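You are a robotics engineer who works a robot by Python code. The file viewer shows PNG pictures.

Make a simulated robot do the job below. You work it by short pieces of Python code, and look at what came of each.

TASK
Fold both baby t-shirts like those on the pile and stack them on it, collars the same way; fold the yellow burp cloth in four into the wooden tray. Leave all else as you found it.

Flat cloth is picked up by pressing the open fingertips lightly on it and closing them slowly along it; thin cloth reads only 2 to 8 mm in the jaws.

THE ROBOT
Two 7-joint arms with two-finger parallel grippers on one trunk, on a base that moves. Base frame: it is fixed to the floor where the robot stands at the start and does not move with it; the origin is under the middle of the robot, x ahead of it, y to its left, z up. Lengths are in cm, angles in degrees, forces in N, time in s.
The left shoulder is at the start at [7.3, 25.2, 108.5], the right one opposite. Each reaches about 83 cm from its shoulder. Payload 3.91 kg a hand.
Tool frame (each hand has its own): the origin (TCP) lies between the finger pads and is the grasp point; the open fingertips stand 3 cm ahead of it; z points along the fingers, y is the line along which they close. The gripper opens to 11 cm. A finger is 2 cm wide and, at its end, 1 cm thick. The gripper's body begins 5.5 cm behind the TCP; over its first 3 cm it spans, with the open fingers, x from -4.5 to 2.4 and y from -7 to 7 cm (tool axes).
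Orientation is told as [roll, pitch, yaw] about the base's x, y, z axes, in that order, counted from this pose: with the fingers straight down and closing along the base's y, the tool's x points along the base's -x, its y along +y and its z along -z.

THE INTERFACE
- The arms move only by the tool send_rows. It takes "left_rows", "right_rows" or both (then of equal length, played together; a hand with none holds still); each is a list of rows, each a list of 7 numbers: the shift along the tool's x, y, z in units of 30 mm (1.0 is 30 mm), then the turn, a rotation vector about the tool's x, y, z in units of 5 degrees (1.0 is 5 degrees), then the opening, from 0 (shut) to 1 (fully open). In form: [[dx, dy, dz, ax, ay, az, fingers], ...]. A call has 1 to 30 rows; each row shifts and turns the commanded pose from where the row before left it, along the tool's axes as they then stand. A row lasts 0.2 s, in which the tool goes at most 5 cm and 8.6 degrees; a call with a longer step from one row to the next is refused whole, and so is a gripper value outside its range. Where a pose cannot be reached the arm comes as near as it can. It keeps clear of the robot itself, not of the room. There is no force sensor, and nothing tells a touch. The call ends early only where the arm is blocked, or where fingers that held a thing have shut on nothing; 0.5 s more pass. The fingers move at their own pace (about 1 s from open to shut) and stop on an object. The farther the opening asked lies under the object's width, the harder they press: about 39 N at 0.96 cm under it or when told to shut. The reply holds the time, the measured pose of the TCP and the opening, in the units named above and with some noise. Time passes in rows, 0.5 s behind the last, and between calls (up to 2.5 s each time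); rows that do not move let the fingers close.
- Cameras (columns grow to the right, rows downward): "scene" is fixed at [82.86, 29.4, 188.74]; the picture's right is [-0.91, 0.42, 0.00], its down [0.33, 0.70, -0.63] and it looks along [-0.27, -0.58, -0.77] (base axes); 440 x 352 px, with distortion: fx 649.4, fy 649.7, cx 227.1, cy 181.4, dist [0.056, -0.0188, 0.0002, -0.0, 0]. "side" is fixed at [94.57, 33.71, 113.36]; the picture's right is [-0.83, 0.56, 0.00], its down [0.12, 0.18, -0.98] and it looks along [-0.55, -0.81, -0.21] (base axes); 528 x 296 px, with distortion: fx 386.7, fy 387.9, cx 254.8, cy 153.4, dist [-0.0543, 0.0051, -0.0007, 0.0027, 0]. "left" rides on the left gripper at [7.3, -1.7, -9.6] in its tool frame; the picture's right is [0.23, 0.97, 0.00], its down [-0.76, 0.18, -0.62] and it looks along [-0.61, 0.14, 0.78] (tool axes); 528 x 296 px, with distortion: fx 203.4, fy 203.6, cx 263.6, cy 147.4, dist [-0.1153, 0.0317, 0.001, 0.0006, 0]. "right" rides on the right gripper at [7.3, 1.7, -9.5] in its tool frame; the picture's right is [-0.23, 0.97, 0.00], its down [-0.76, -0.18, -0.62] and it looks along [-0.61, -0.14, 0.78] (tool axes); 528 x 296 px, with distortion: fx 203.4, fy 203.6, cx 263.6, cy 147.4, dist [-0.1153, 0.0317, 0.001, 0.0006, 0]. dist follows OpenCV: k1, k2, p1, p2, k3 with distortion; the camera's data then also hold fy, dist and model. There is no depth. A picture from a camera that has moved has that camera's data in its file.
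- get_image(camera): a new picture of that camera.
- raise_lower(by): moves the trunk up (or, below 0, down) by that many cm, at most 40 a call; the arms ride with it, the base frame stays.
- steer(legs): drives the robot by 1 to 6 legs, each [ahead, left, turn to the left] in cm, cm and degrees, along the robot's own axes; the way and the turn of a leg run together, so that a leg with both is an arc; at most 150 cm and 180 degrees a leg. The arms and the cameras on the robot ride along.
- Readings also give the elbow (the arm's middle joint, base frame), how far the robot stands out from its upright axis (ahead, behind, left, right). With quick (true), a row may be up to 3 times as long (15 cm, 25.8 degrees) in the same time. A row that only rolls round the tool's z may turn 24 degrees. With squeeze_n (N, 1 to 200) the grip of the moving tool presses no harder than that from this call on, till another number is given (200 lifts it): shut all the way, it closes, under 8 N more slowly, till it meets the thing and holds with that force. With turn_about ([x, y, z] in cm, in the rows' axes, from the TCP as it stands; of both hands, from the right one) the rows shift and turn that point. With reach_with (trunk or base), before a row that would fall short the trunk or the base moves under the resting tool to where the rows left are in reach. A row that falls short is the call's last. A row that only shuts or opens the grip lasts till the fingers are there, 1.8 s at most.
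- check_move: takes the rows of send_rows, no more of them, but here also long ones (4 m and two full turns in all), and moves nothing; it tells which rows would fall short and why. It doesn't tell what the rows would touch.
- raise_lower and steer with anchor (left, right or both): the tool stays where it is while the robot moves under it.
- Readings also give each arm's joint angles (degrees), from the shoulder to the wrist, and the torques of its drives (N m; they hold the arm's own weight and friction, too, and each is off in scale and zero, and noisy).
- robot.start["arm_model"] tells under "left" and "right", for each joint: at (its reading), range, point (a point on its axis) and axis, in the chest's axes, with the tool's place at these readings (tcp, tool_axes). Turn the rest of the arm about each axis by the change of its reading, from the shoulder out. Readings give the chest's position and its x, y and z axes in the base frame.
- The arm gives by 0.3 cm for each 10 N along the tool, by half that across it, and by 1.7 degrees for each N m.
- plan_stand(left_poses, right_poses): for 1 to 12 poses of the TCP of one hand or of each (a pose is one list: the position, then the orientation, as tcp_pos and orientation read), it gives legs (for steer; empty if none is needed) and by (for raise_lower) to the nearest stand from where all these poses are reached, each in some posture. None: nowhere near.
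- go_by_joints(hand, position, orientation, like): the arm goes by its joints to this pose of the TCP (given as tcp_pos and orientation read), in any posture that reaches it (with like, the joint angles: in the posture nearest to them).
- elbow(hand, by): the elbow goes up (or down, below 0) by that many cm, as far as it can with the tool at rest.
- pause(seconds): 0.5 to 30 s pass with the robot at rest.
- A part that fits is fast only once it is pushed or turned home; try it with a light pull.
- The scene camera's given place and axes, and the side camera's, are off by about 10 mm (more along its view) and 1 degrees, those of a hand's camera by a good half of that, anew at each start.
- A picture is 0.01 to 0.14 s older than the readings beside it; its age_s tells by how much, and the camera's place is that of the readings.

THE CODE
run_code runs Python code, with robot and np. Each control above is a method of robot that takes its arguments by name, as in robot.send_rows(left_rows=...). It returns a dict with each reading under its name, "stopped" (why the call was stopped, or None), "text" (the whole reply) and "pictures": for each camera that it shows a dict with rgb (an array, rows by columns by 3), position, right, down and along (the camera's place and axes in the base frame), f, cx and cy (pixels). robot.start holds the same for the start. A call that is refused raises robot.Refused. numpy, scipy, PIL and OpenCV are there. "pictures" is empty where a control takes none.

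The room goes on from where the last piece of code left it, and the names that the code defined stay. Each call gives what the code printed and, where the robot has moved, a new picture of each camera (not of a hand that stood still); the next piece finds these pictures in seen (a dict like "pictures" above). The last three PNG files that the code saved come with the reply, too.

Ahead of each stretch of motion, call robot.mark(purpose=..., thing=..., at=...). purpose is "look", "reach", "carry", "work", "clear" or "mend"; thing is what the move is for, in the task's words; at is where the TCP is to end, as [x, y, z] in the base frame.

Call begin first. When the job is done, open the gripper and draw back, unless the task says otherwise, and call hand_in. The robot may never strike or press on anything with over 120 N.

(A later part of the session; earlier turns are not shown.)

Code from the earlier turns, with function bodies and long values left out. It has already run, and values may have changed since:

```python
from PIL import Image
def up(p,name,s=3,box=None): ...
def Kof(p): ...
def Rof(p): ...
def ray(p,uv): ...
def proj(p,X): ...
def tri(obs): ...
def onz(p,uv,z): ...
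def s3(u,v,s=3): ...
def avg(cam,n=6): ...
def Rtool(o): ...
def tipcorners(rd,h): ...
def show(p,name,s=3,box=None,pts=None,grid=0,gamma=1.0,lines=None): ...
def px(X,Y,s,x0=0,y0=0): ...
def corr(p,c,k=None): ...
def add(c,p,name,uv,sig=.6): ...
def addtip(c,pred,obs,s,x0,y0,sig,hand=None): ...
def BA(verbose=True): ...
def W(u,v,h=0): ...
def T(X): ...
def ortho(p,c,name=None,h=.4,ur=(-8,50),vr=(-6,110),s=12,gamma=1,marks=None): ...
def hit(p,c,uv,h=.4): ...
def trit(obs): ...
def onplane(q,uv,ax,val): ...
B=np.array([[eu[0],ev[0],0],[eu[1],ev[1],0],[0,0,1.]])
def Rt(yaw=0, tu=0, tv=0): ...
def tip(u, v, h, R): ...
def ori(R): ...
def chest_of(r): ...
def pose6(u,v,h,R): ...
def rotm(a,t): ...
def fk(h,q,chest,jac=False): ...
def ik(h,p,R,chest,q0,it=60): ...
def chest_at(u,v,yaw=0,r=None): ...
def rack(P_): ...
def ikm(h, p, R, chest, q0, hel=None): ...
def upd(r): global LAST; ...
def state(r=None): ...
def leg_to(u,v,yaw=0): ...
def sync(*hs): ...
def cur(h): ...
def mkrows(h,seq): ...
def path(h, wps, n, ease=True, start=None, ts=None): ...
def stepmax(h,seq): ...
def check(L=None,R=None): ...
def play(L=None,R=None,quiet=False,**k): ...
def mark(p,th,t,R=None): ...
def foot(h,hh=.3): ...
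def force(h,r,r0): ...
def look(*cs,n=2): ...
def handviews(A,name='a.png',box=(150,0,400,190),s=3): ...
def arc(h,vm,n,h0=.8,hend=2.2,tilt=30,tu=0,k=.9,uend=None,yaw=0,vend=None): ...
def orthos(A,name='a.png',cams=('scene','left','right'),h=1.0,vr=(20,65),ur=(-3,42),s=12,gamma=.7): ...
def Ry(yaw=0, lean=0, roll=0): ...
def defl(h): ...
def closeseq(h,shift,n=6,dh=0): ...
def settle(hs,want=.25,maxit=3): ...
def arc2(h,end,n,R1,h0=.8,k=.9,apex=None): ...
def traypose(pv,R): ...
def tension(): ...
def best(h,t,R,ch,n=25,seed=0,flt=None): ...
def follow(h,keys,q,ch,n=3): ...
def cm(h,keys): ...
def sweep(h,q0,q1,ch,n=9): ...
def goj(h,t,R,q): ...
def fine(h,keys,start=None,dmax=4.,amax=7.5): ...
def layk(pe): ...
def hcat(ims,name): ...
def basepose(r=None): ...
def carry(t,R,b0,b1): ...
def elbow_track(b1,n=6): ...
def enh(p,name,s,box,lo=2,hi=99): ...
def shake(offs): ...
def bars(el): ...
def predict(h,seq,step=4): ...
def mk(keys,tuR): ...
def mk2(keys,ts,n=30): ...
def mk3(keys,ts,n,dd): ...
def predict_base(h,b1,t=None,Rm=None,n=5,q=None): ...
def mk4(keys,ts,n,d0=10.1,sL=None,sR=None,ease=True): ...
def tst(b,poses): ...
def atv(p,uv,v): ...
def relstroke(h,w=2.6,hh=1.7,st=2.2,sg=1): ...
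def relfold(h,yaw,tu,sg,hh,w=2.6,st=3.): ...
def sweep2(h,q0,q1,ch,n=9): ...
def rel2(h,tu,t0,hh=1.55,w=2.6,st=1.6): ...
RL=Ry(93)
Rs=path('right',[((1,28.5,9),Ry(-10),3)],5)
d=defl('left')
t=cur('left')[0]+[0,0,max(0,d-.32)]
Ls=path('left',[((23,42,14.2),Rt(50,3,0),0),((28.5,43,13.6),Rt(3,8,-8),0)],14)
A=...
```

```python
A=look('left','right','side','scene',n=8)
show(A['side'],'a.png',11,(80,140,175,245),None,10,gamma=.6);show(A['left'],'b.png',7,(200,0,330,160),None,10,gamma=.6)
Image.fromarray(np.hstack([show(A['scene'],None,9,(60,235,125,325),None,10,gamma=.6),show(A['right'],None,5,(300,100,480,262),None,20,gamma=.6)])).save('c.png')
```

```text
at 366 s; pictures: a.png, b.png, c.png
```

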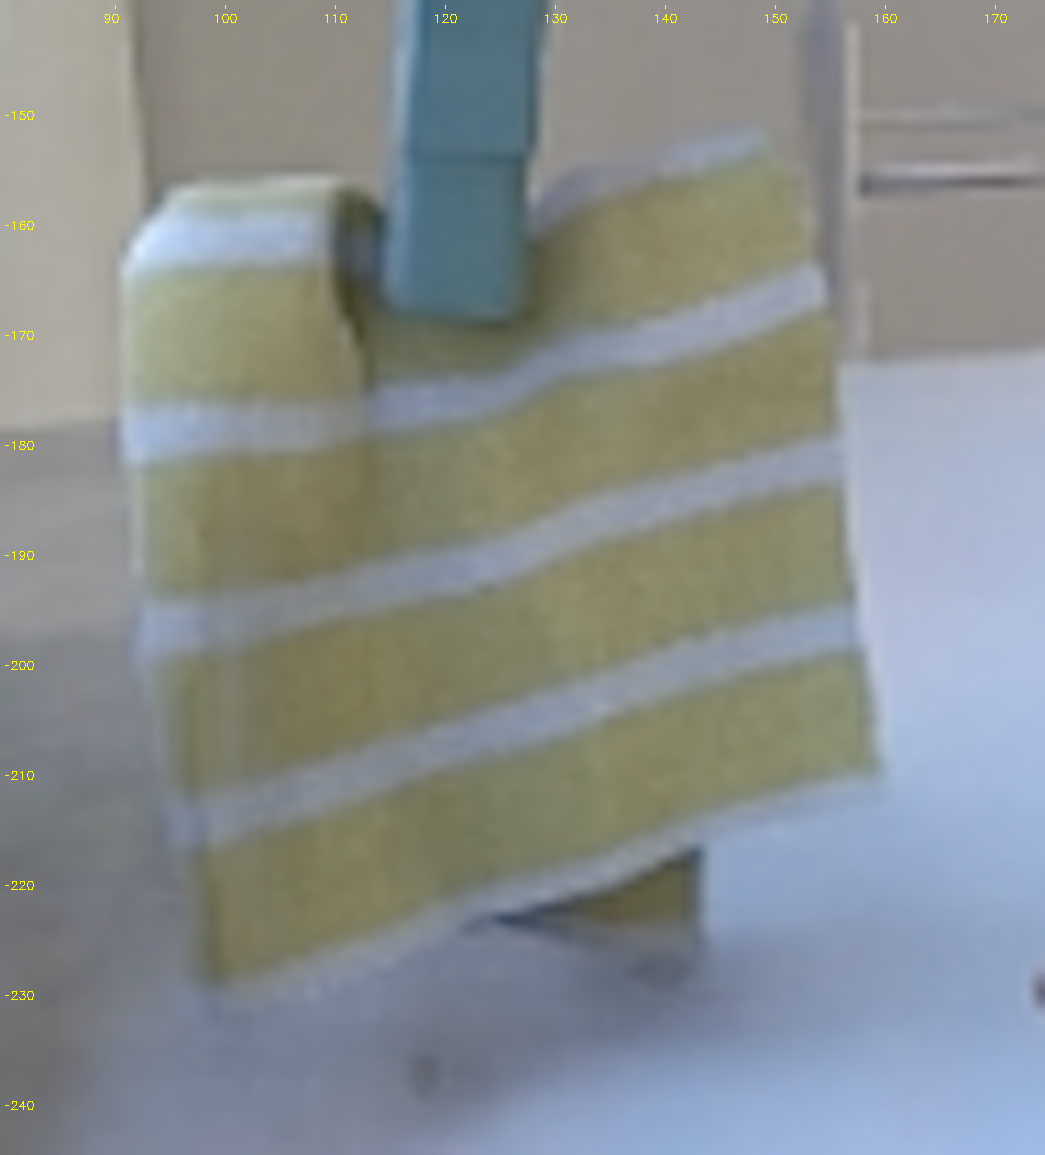

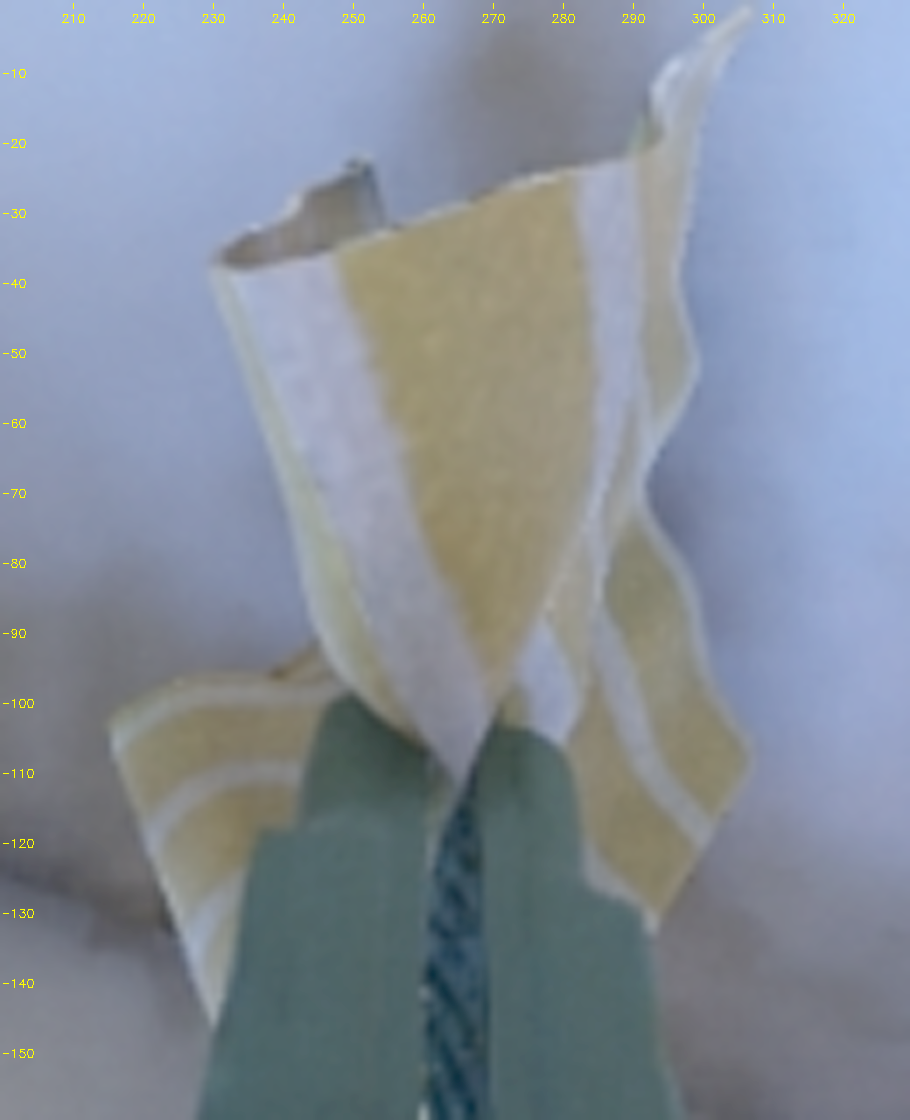

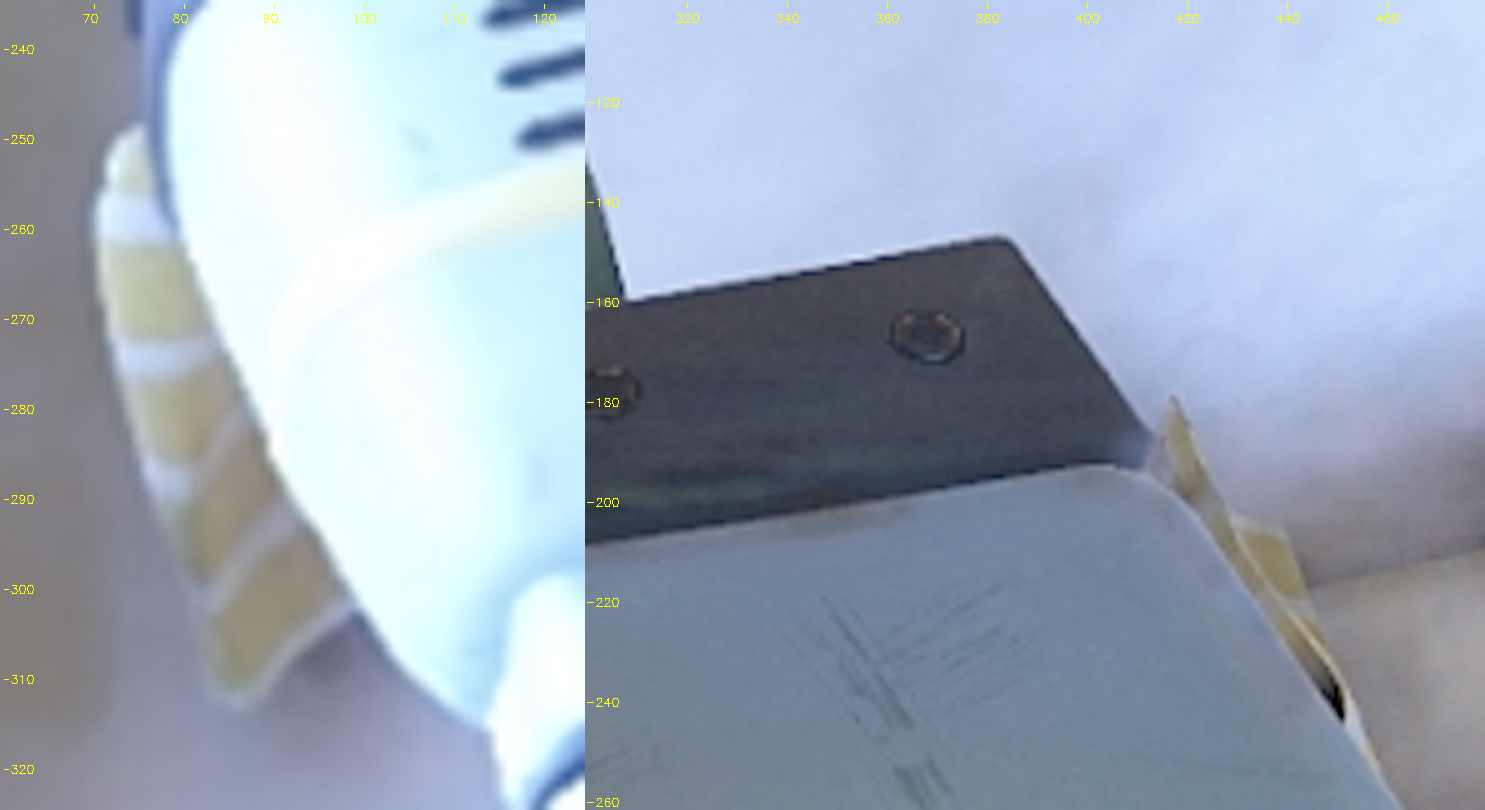

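```python
Ls=path('left',[((22,42.5,14.5),Rt(0,0,0),0),((20,42.5,12.5),Rt(0,0,0),0),((21.5,42.5,8),Rt(0,0,0),0)],13,ts=[0,5,8,13])
if check(Ls):
    mark('mend','yellow burp cloth',(24,42.5,.8),Rt(0));play(Ls)
    A=look('left','right','side','scene',n=3)
    show(A['left'],'b.png',4,(120,0,420,190),None,20,gamma=.6);show(A['side'],'c.png',8,(100,160,230,260),None,10,gamma=.6);show(A['right'],'a.png',6,(310,70,500,240),gamma=.6)
```

```text
left 13 step (np.float64(1.4), np.float64(2.8))
check: every row is in reach
left tip [21.32 42.66  8.  ] ori(table) [0.1 0.  0.2] w 0.32 elb [16. 73. 28.] q [121, 29, -86, 100, -89, 94, -94]
right tip [ 0.86 28.47  8.99] ori(table) [ -0.1   0.1 -10.1] w 2.9 elb [-4. -2. 30.] q [125, 29, -87, 130, 96, -92, 96]
base [-30.4  45.7] -15.5 chest [24.62, -20.34, 109.63] t 369.3 stopped None rack 8
err {'left': [-0.18, 0.15, 0.0], 'right': [-0.14, -0.03, -0.01]}
at 369 s; pictures: scene, left, side, b.png, c.png, a.png
```

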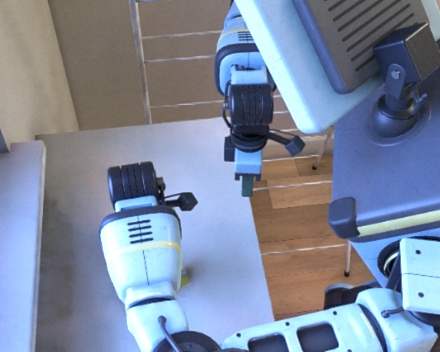

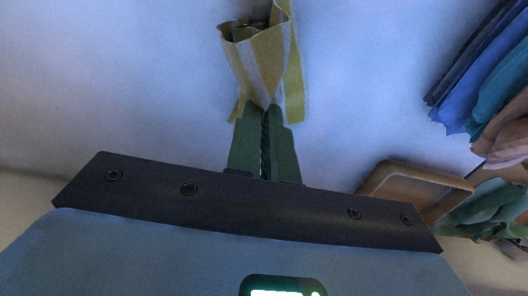

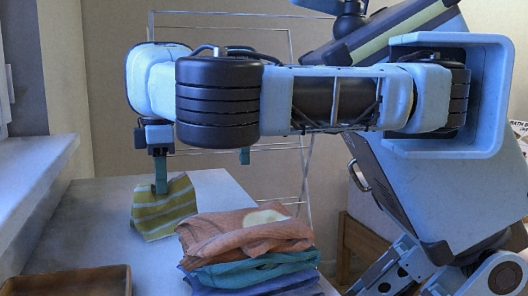

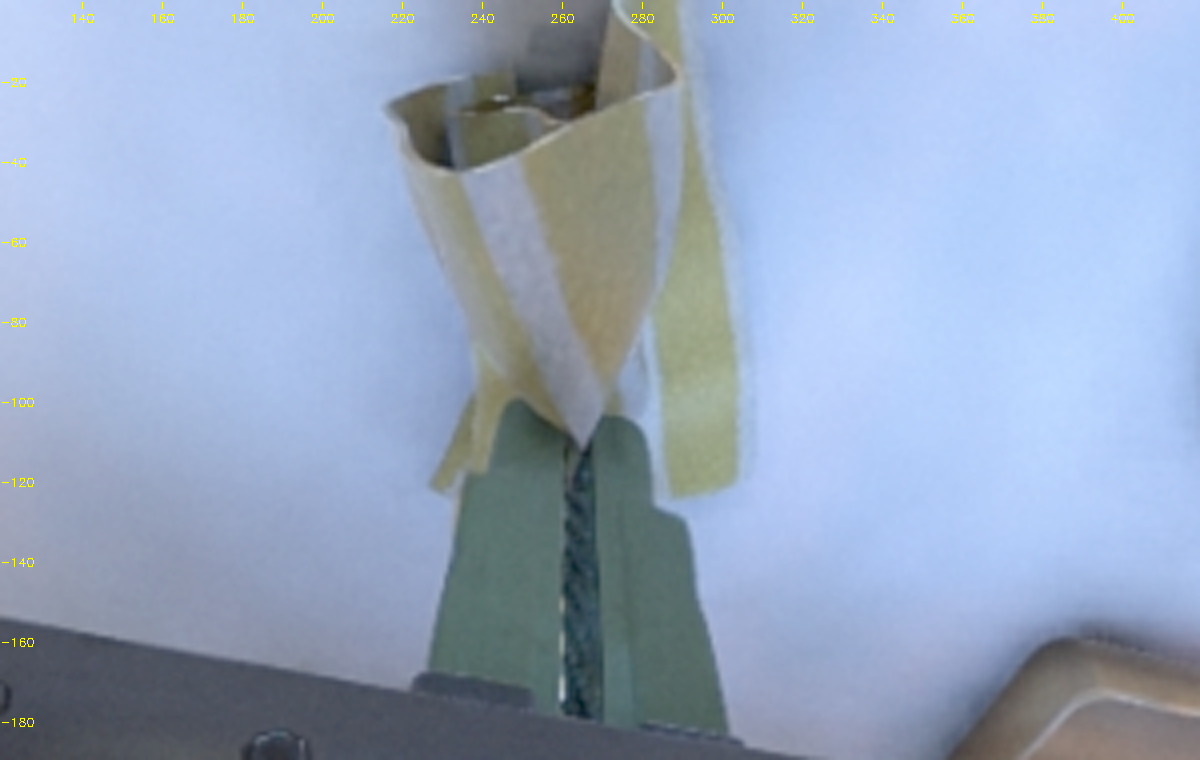

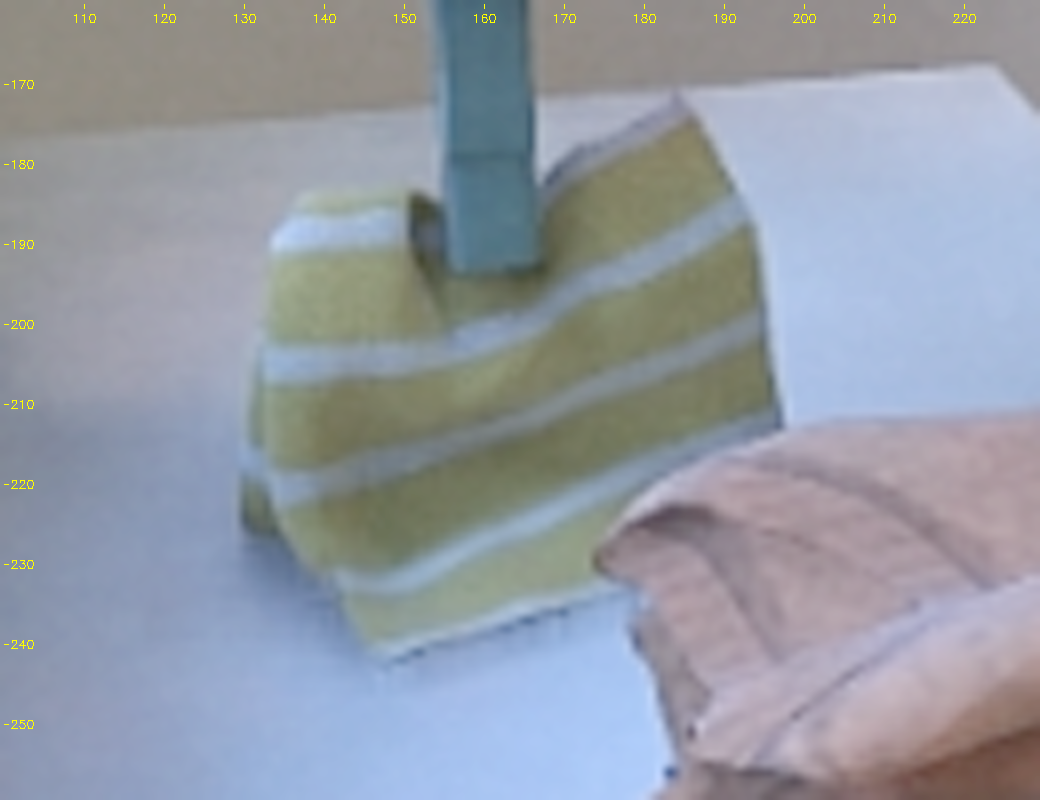

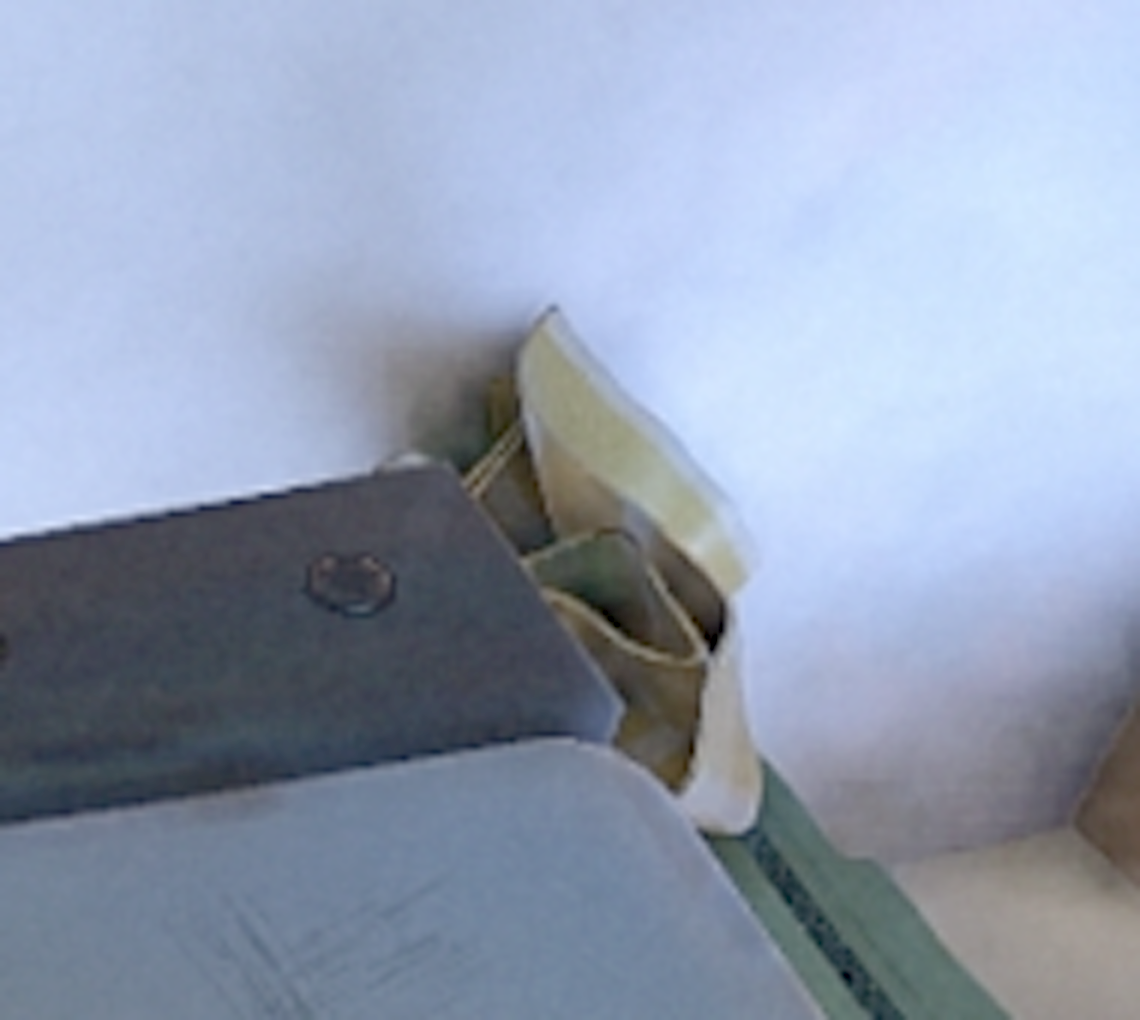

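```python
Ls=path('left',[((21.8,39,8.3),Rt(0,0,3),0),((22.5,34.5,6),Rt(0,0,7),0),((23,30.5,3),Rt(0,0,11),0),((23,28.3,1.7),Rt(0,0,13),0)],13)
if check(Ls):
    mark('mend','yellow burp cloth',Ls[-1][0],Ls[-1][1]);play(Ls)
    A=look('left','right','side','scene',n=4)
    show(A['left'],'b.png',5,(200,0,460,170),None,20,gamma=.6);show(A['side'],'c.png',9,(110,165,230,240),None,10,gamma=.6);show(A['right'],'a.png',7,(250,70,440,200),gamma=.6)
```

```text
left 13 step (np.float64(1.7), np.float64(1.2))
check: every row is in reach
left tip [22.8  28.42  1.75] ori(table) [12.9 -0.1 -0.1] w 0.32 elb [13. 53. 26.] q [118, -6, -94, 55, -93, 98, -103]
right tip [ 0.84 28.45  8.99] ori(table) [ -0.1   0.1 -10.1] w 2.9 elb [-4. -2. 30.] q [125, 29, -87, 130, 96, -92, 96]
base [-30.4  45.7] -15.5 chest [24.6, -20.36, 109.63] t 372.3 stopped None rack 8
err {'left': [-0.21, 0.13, 0.05], 'right': [-0.15, -0.04, -0.01]}
at 372 s; pictures: scene, left, side, b.png, c.png, a.png
```

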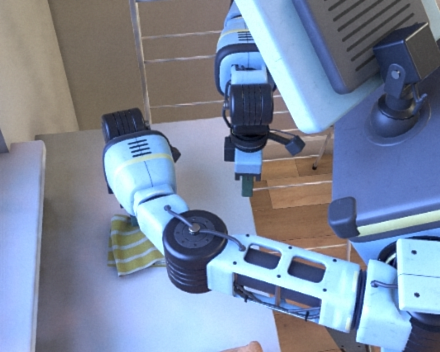

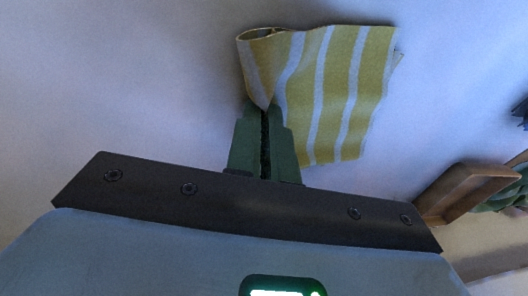

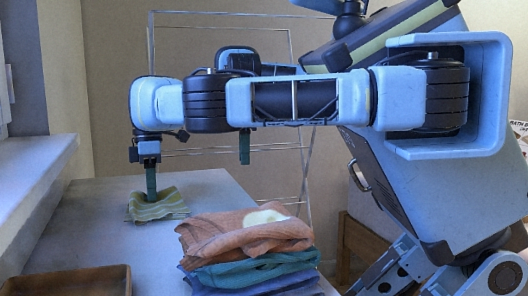

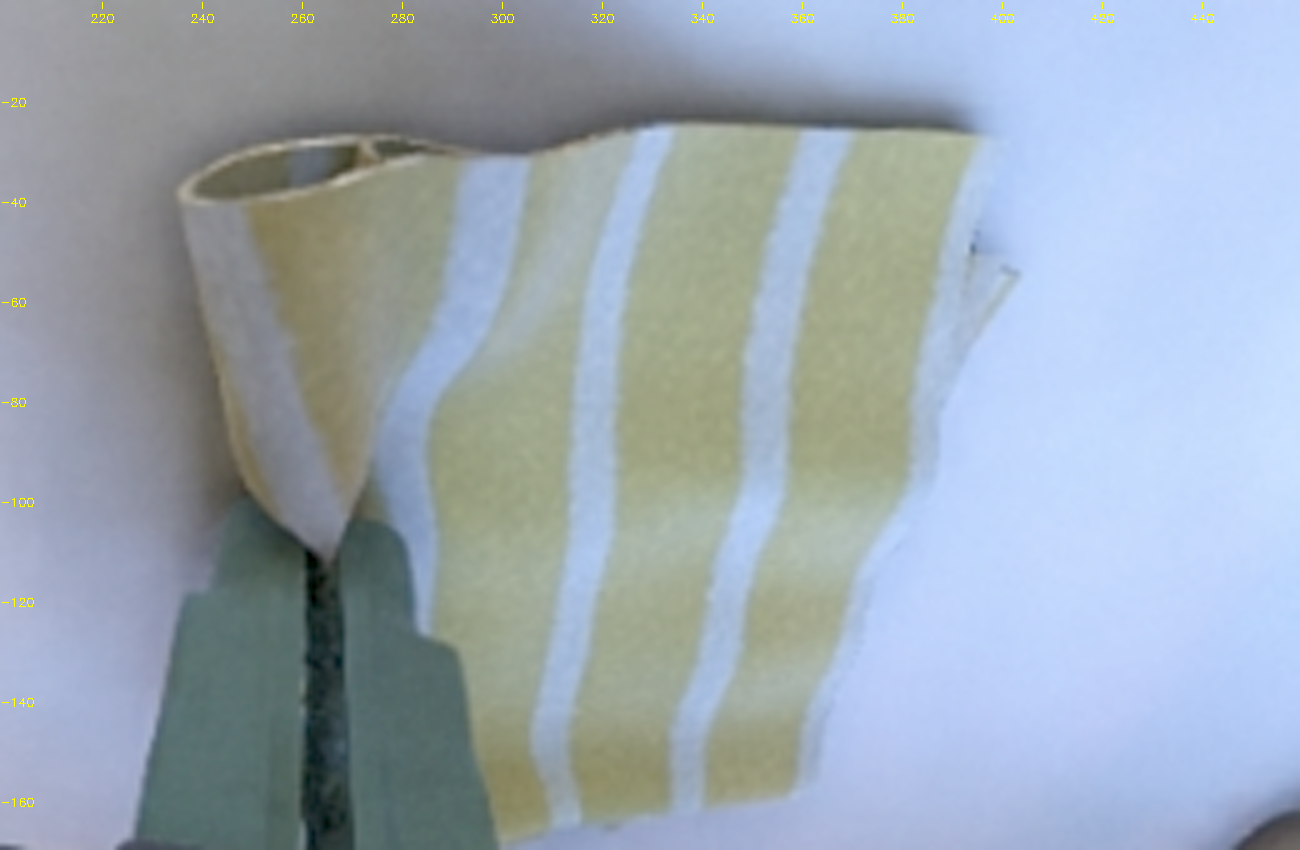

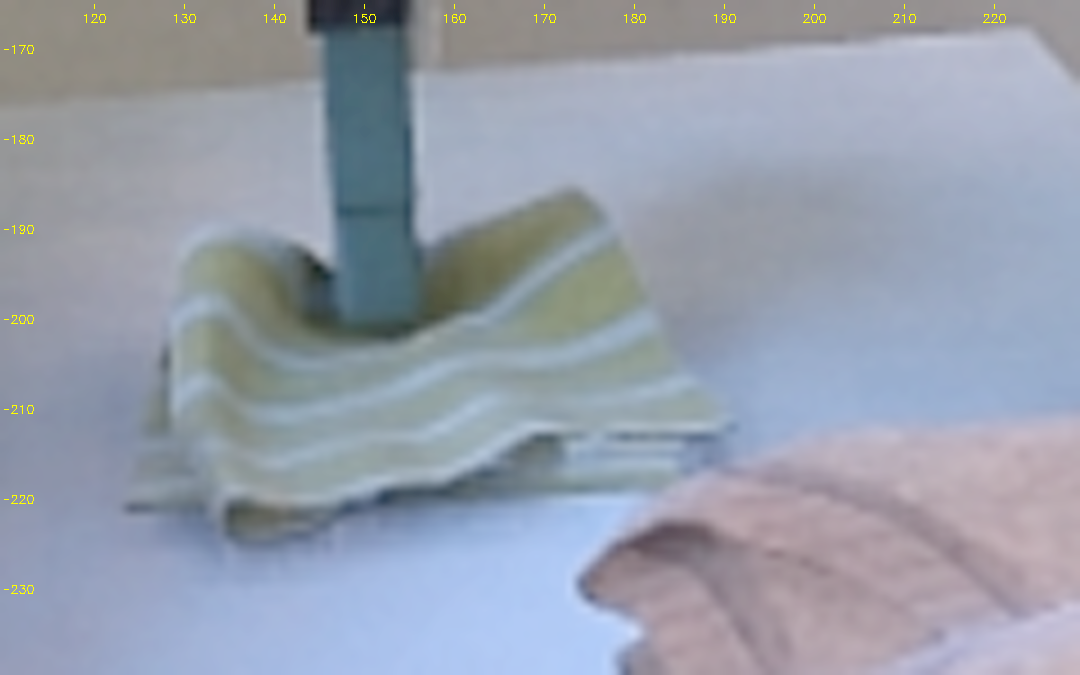

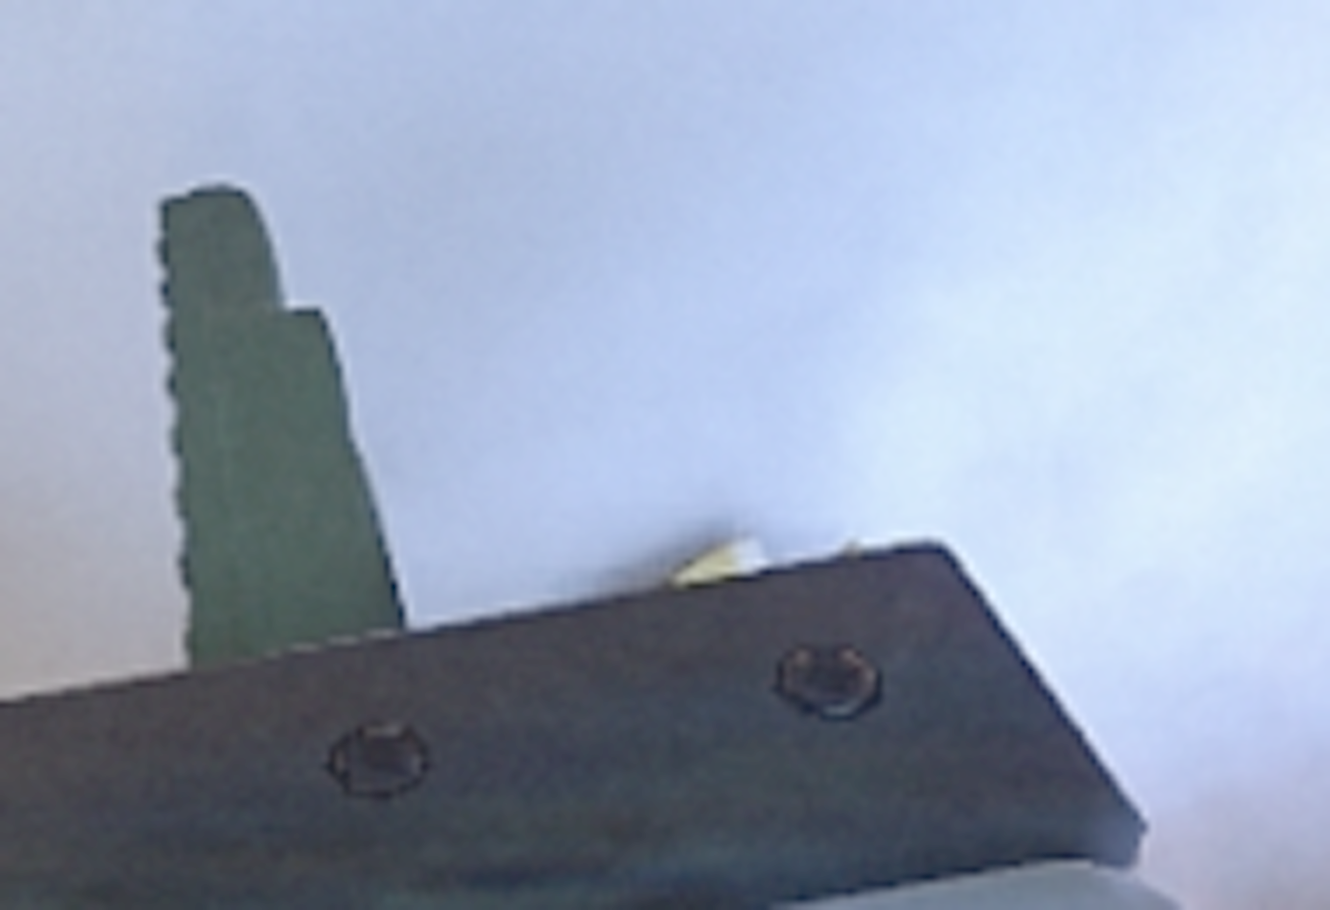

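```python
A=look('scene','side','left',n=3)
print(state() if callable(state) else state)
show(A['left'],'l.png',2)
show(A['scene'],'s.png',3)
show(A['side'],'d.png',2)
```

```text
left tip [22.8  28.42  1.75] ori(table) [12.9 -0.1 -0.1] w 0.32 elb [13. 53. 26.] q [118, -6, -94, 55, -93, 98, -103]
right tip [ 0.84 28.45  8.99] ori(table) [ -0.1   0.1 -10.1] w 2.9 elb [-4. -2. 30.] q [125, 29, -87, 130, 96, -92, 96]
base [-30.4  45.7] -15.5 chest [24.6, -20.36, 109.63] t 372.3 stopped None rack 8
None
at 372 s; pictures: l.png, s.png, d.png
```

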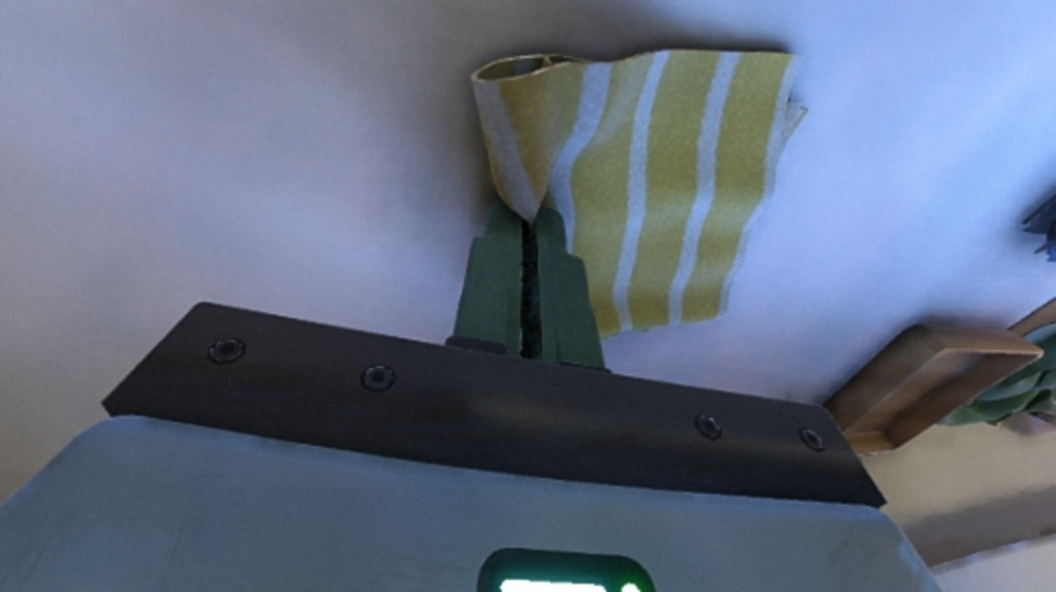

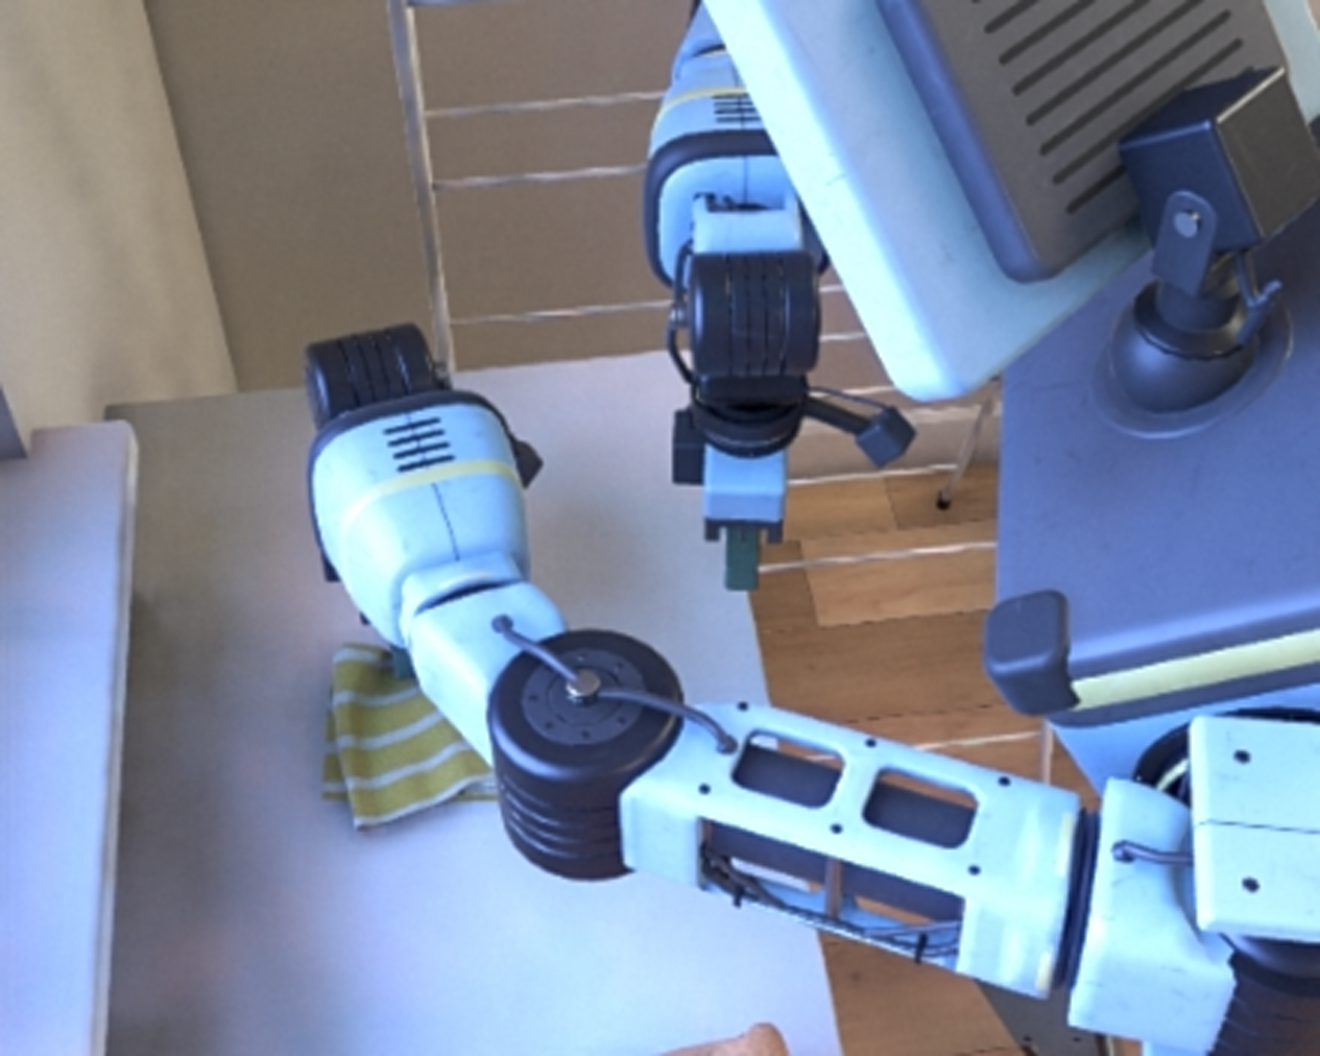

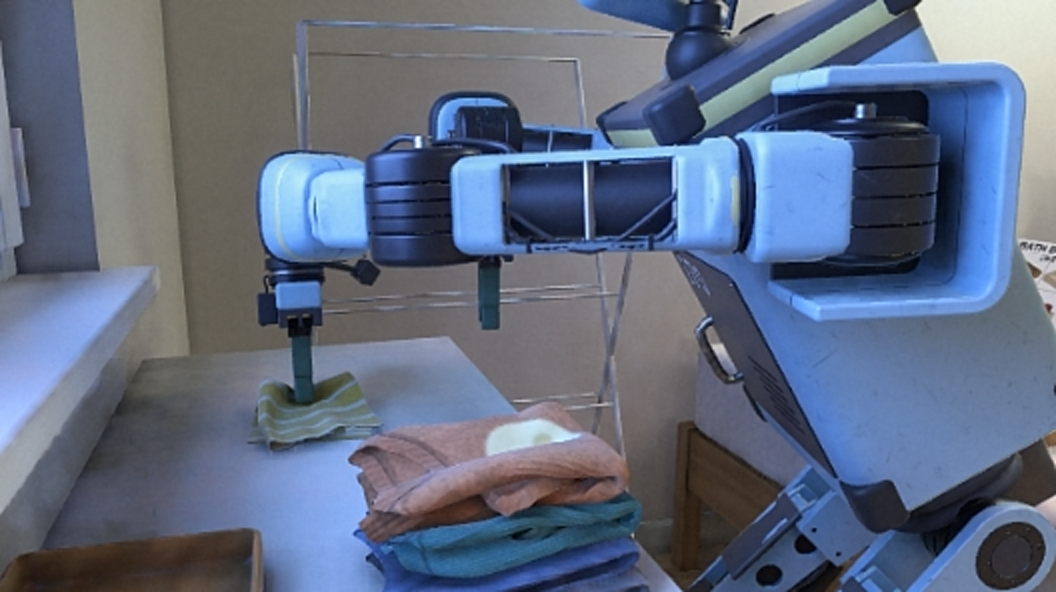

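```python
A=look('scene','side','left','right',n=5)
show(A['side'],'d.png',10,box=(110,170,210,235),gamma=.8)
orthos(A,'a.png',cams=('scene','left','right'),h=1.0,vr=(20,46),ur=(10,36),s=20)
show(A['right'],'r.png',5,box=(170,0,400,140),gamma=.7)
```

```text
at 372 s; pictures: d.png, a.png, r.png
```

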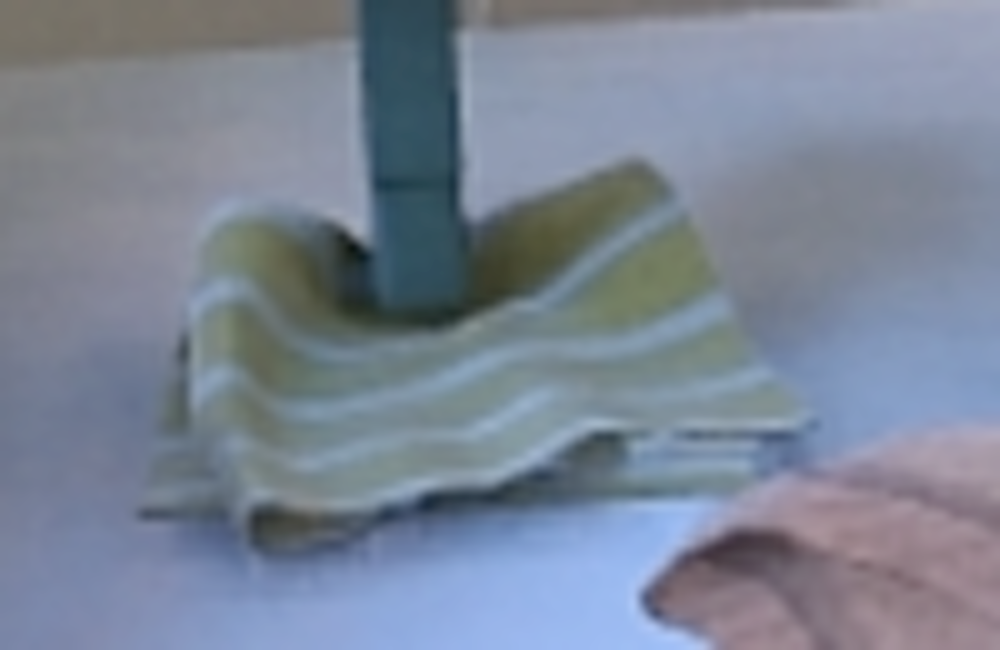

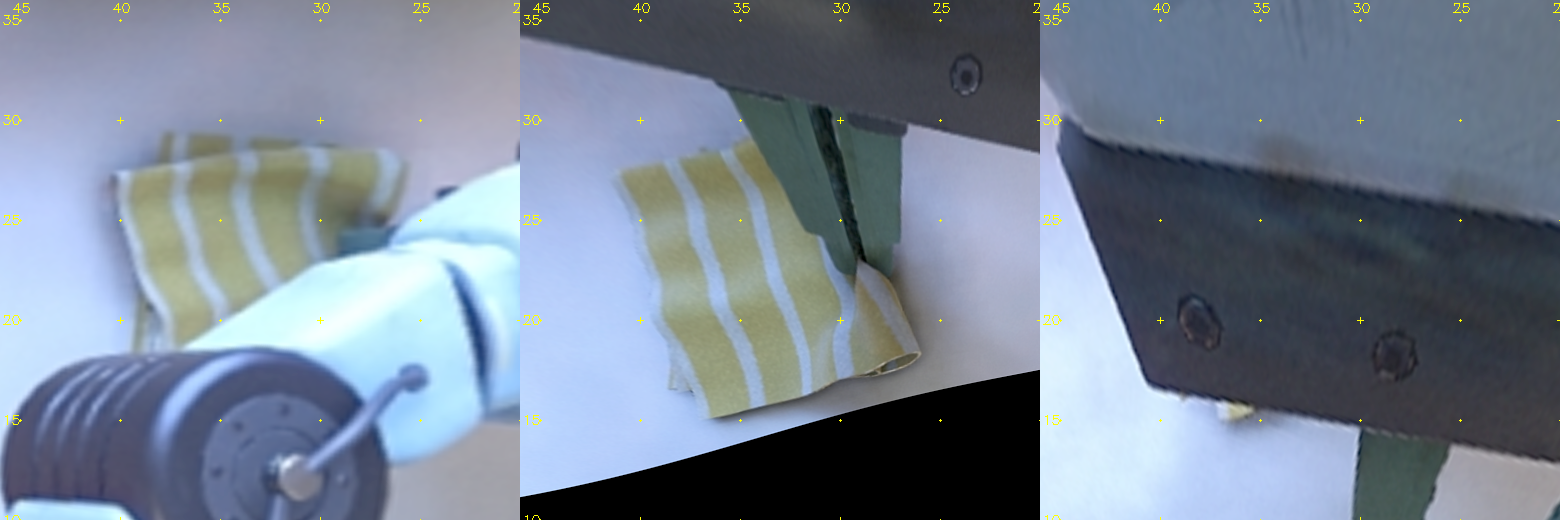

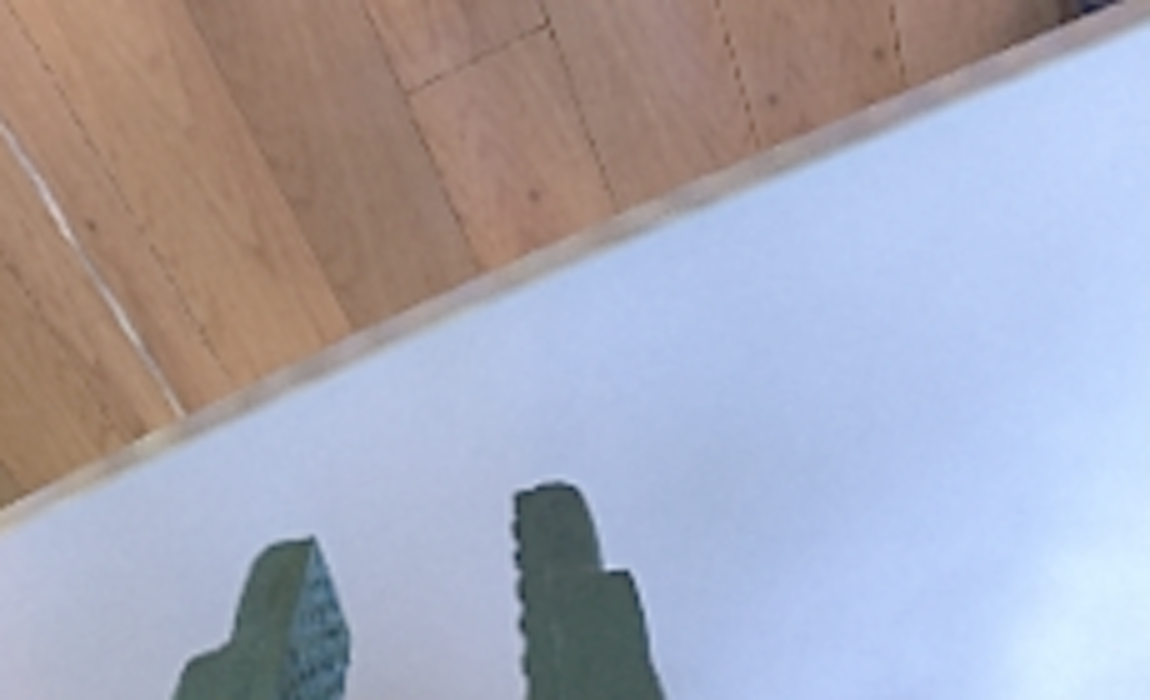

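```python
def bodypts(t,R,w=0.3):
    # table-frame points of the gripper body; tool z=3 is the fingertip
    Rb=B.T@R;P=[]
    for x in(-4.8,2.4):
        for y in np.linspace(-7,7,5):
            for z in np.linspace(-5.5,-11.5,7): P.append([x,y,z])
    P=np.array(P)-[0,0,3];return np.array(t)+P@Rb.T
def sillgap(t,R):
    P=bodypts(t,R);du=np.maximum(38.8-P[:,0],0);dh=np.maximum(np.maximum(13-P[:,2],P[:,2]-16),0)
    return np.hypot(du,dh).min()
w0=cur('left')[2];print(cur('left')[0],w0)
up=path('left',[((23.2,31.3,7.3),Rt(0,6,8),w0),((24.6,36.5,12.6),Rt(0,15,0),w0),((26.5,40.5,14.6),Rt(0,22,-4),w0)],12)
lay=path('left',[((30.5,46,11.6),Rt(0,22,-10),w0),((34.3,53,8.6),Rt(-2,20,-15),w0),((35.5,61,8),Rt(-4,19,-15),w0),((35.6,68,6.6),Rt(-5,19,-15),w0),((35.6,72,4.2),Rt(-5,19,-15),w0),((35.6,73.8,2.5),Rt(-5,19,-15),w0)],24,start=up[-1])
for t,R,w in (up+lay)[::2]: print(np.round(t,1),round(sillgap(t,R),1))
check(L=up+lay)
print((B.T@Rt(-5,19,-15)).round(2))
```

```text
[23.  28.3  1.7] 0.0
[23.  28.7  2.6] 11.2
[23.1 30.   5.2] 11.4
[23.3 31.9  8.2] 11.8
[24.  34.6 11.1] 12.5
[24.9 37.3 13.1] 13.4
[26.1 39.7 14.3] 13.5
[27.  41.1 14.2] 12.7
[28.3 42.8 13.3] 10.9
[29.9 45.  12.1] 8.8
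[31.6 47.6 10.7] 6.3
[33.4 50.7  9.2] 3.6
[34.6 54.1  8.5] 2.0
[35.3 58.1  8.2] 1.1
[35.5 62.   7.9] 0.7
[35.6 65.7  7.2] 0.6
[35.6 68.9  6.2] 0.6
[35.6 71.4  4.6] 0.8
[35.6 73.2  3.2] 1.2
left 36 step (np.float64(2.0), np.float64(3.1))
check: every row is in reach
[[-0.94  0.13  0.32]
 [ 0.04  0.97 -0.25]
 [-0.34 -0.23 -0.91]]
at 372 s; pictures: scene, side
```

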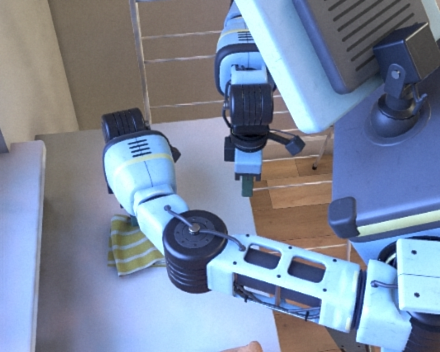

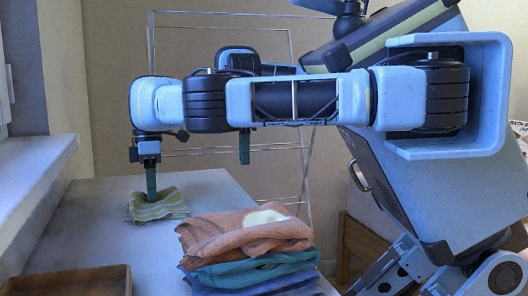

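```python
mark('carry','yellow burp cloth',(35.6,73.8,2.5),Rt(0,21,-15))
play(L=up)
A=look('scene','side','left',n=4)
q=proj(corr(A['side'],'side'),np.array([W(26.5,40.5,10)]))[0];print(q)
x,y=int(q[0]),int(q[1])
show(A['side'],'d.png',8,box=(x-55,y-45,x+55,y+55),gamma=.8)
show(A['left'],'l.png',3,box=(130,0,430,200),gamma=.7)
```

```text
left tip [26.29 40.66 14.7 ] ori(table) [ -4.  -22.    0.8] w 0.32 elb [16. 73. 32.] q [130, 29, -88, 104, -103, 91, -90]
right tip [ 0.85 28.46  9.  ] ori(table) [ -0.1   0.1 -10.1] w 2.9 elb [-4. -2. 30.] q [125, 29, -87, 130, 96, -92, 96]
base [-30.4  45.7] -15.5 chest [24.62, -20.35, 109.53] t 375.3 stopped None rack 8
err {'left': [-0.21, 0.15, 0.1], 'right': [-0.14, -0.03, 0.0]}
[134.80640772 178.79149493]
at 376 s; pictures: scene, left, side, d.png, l.png
```

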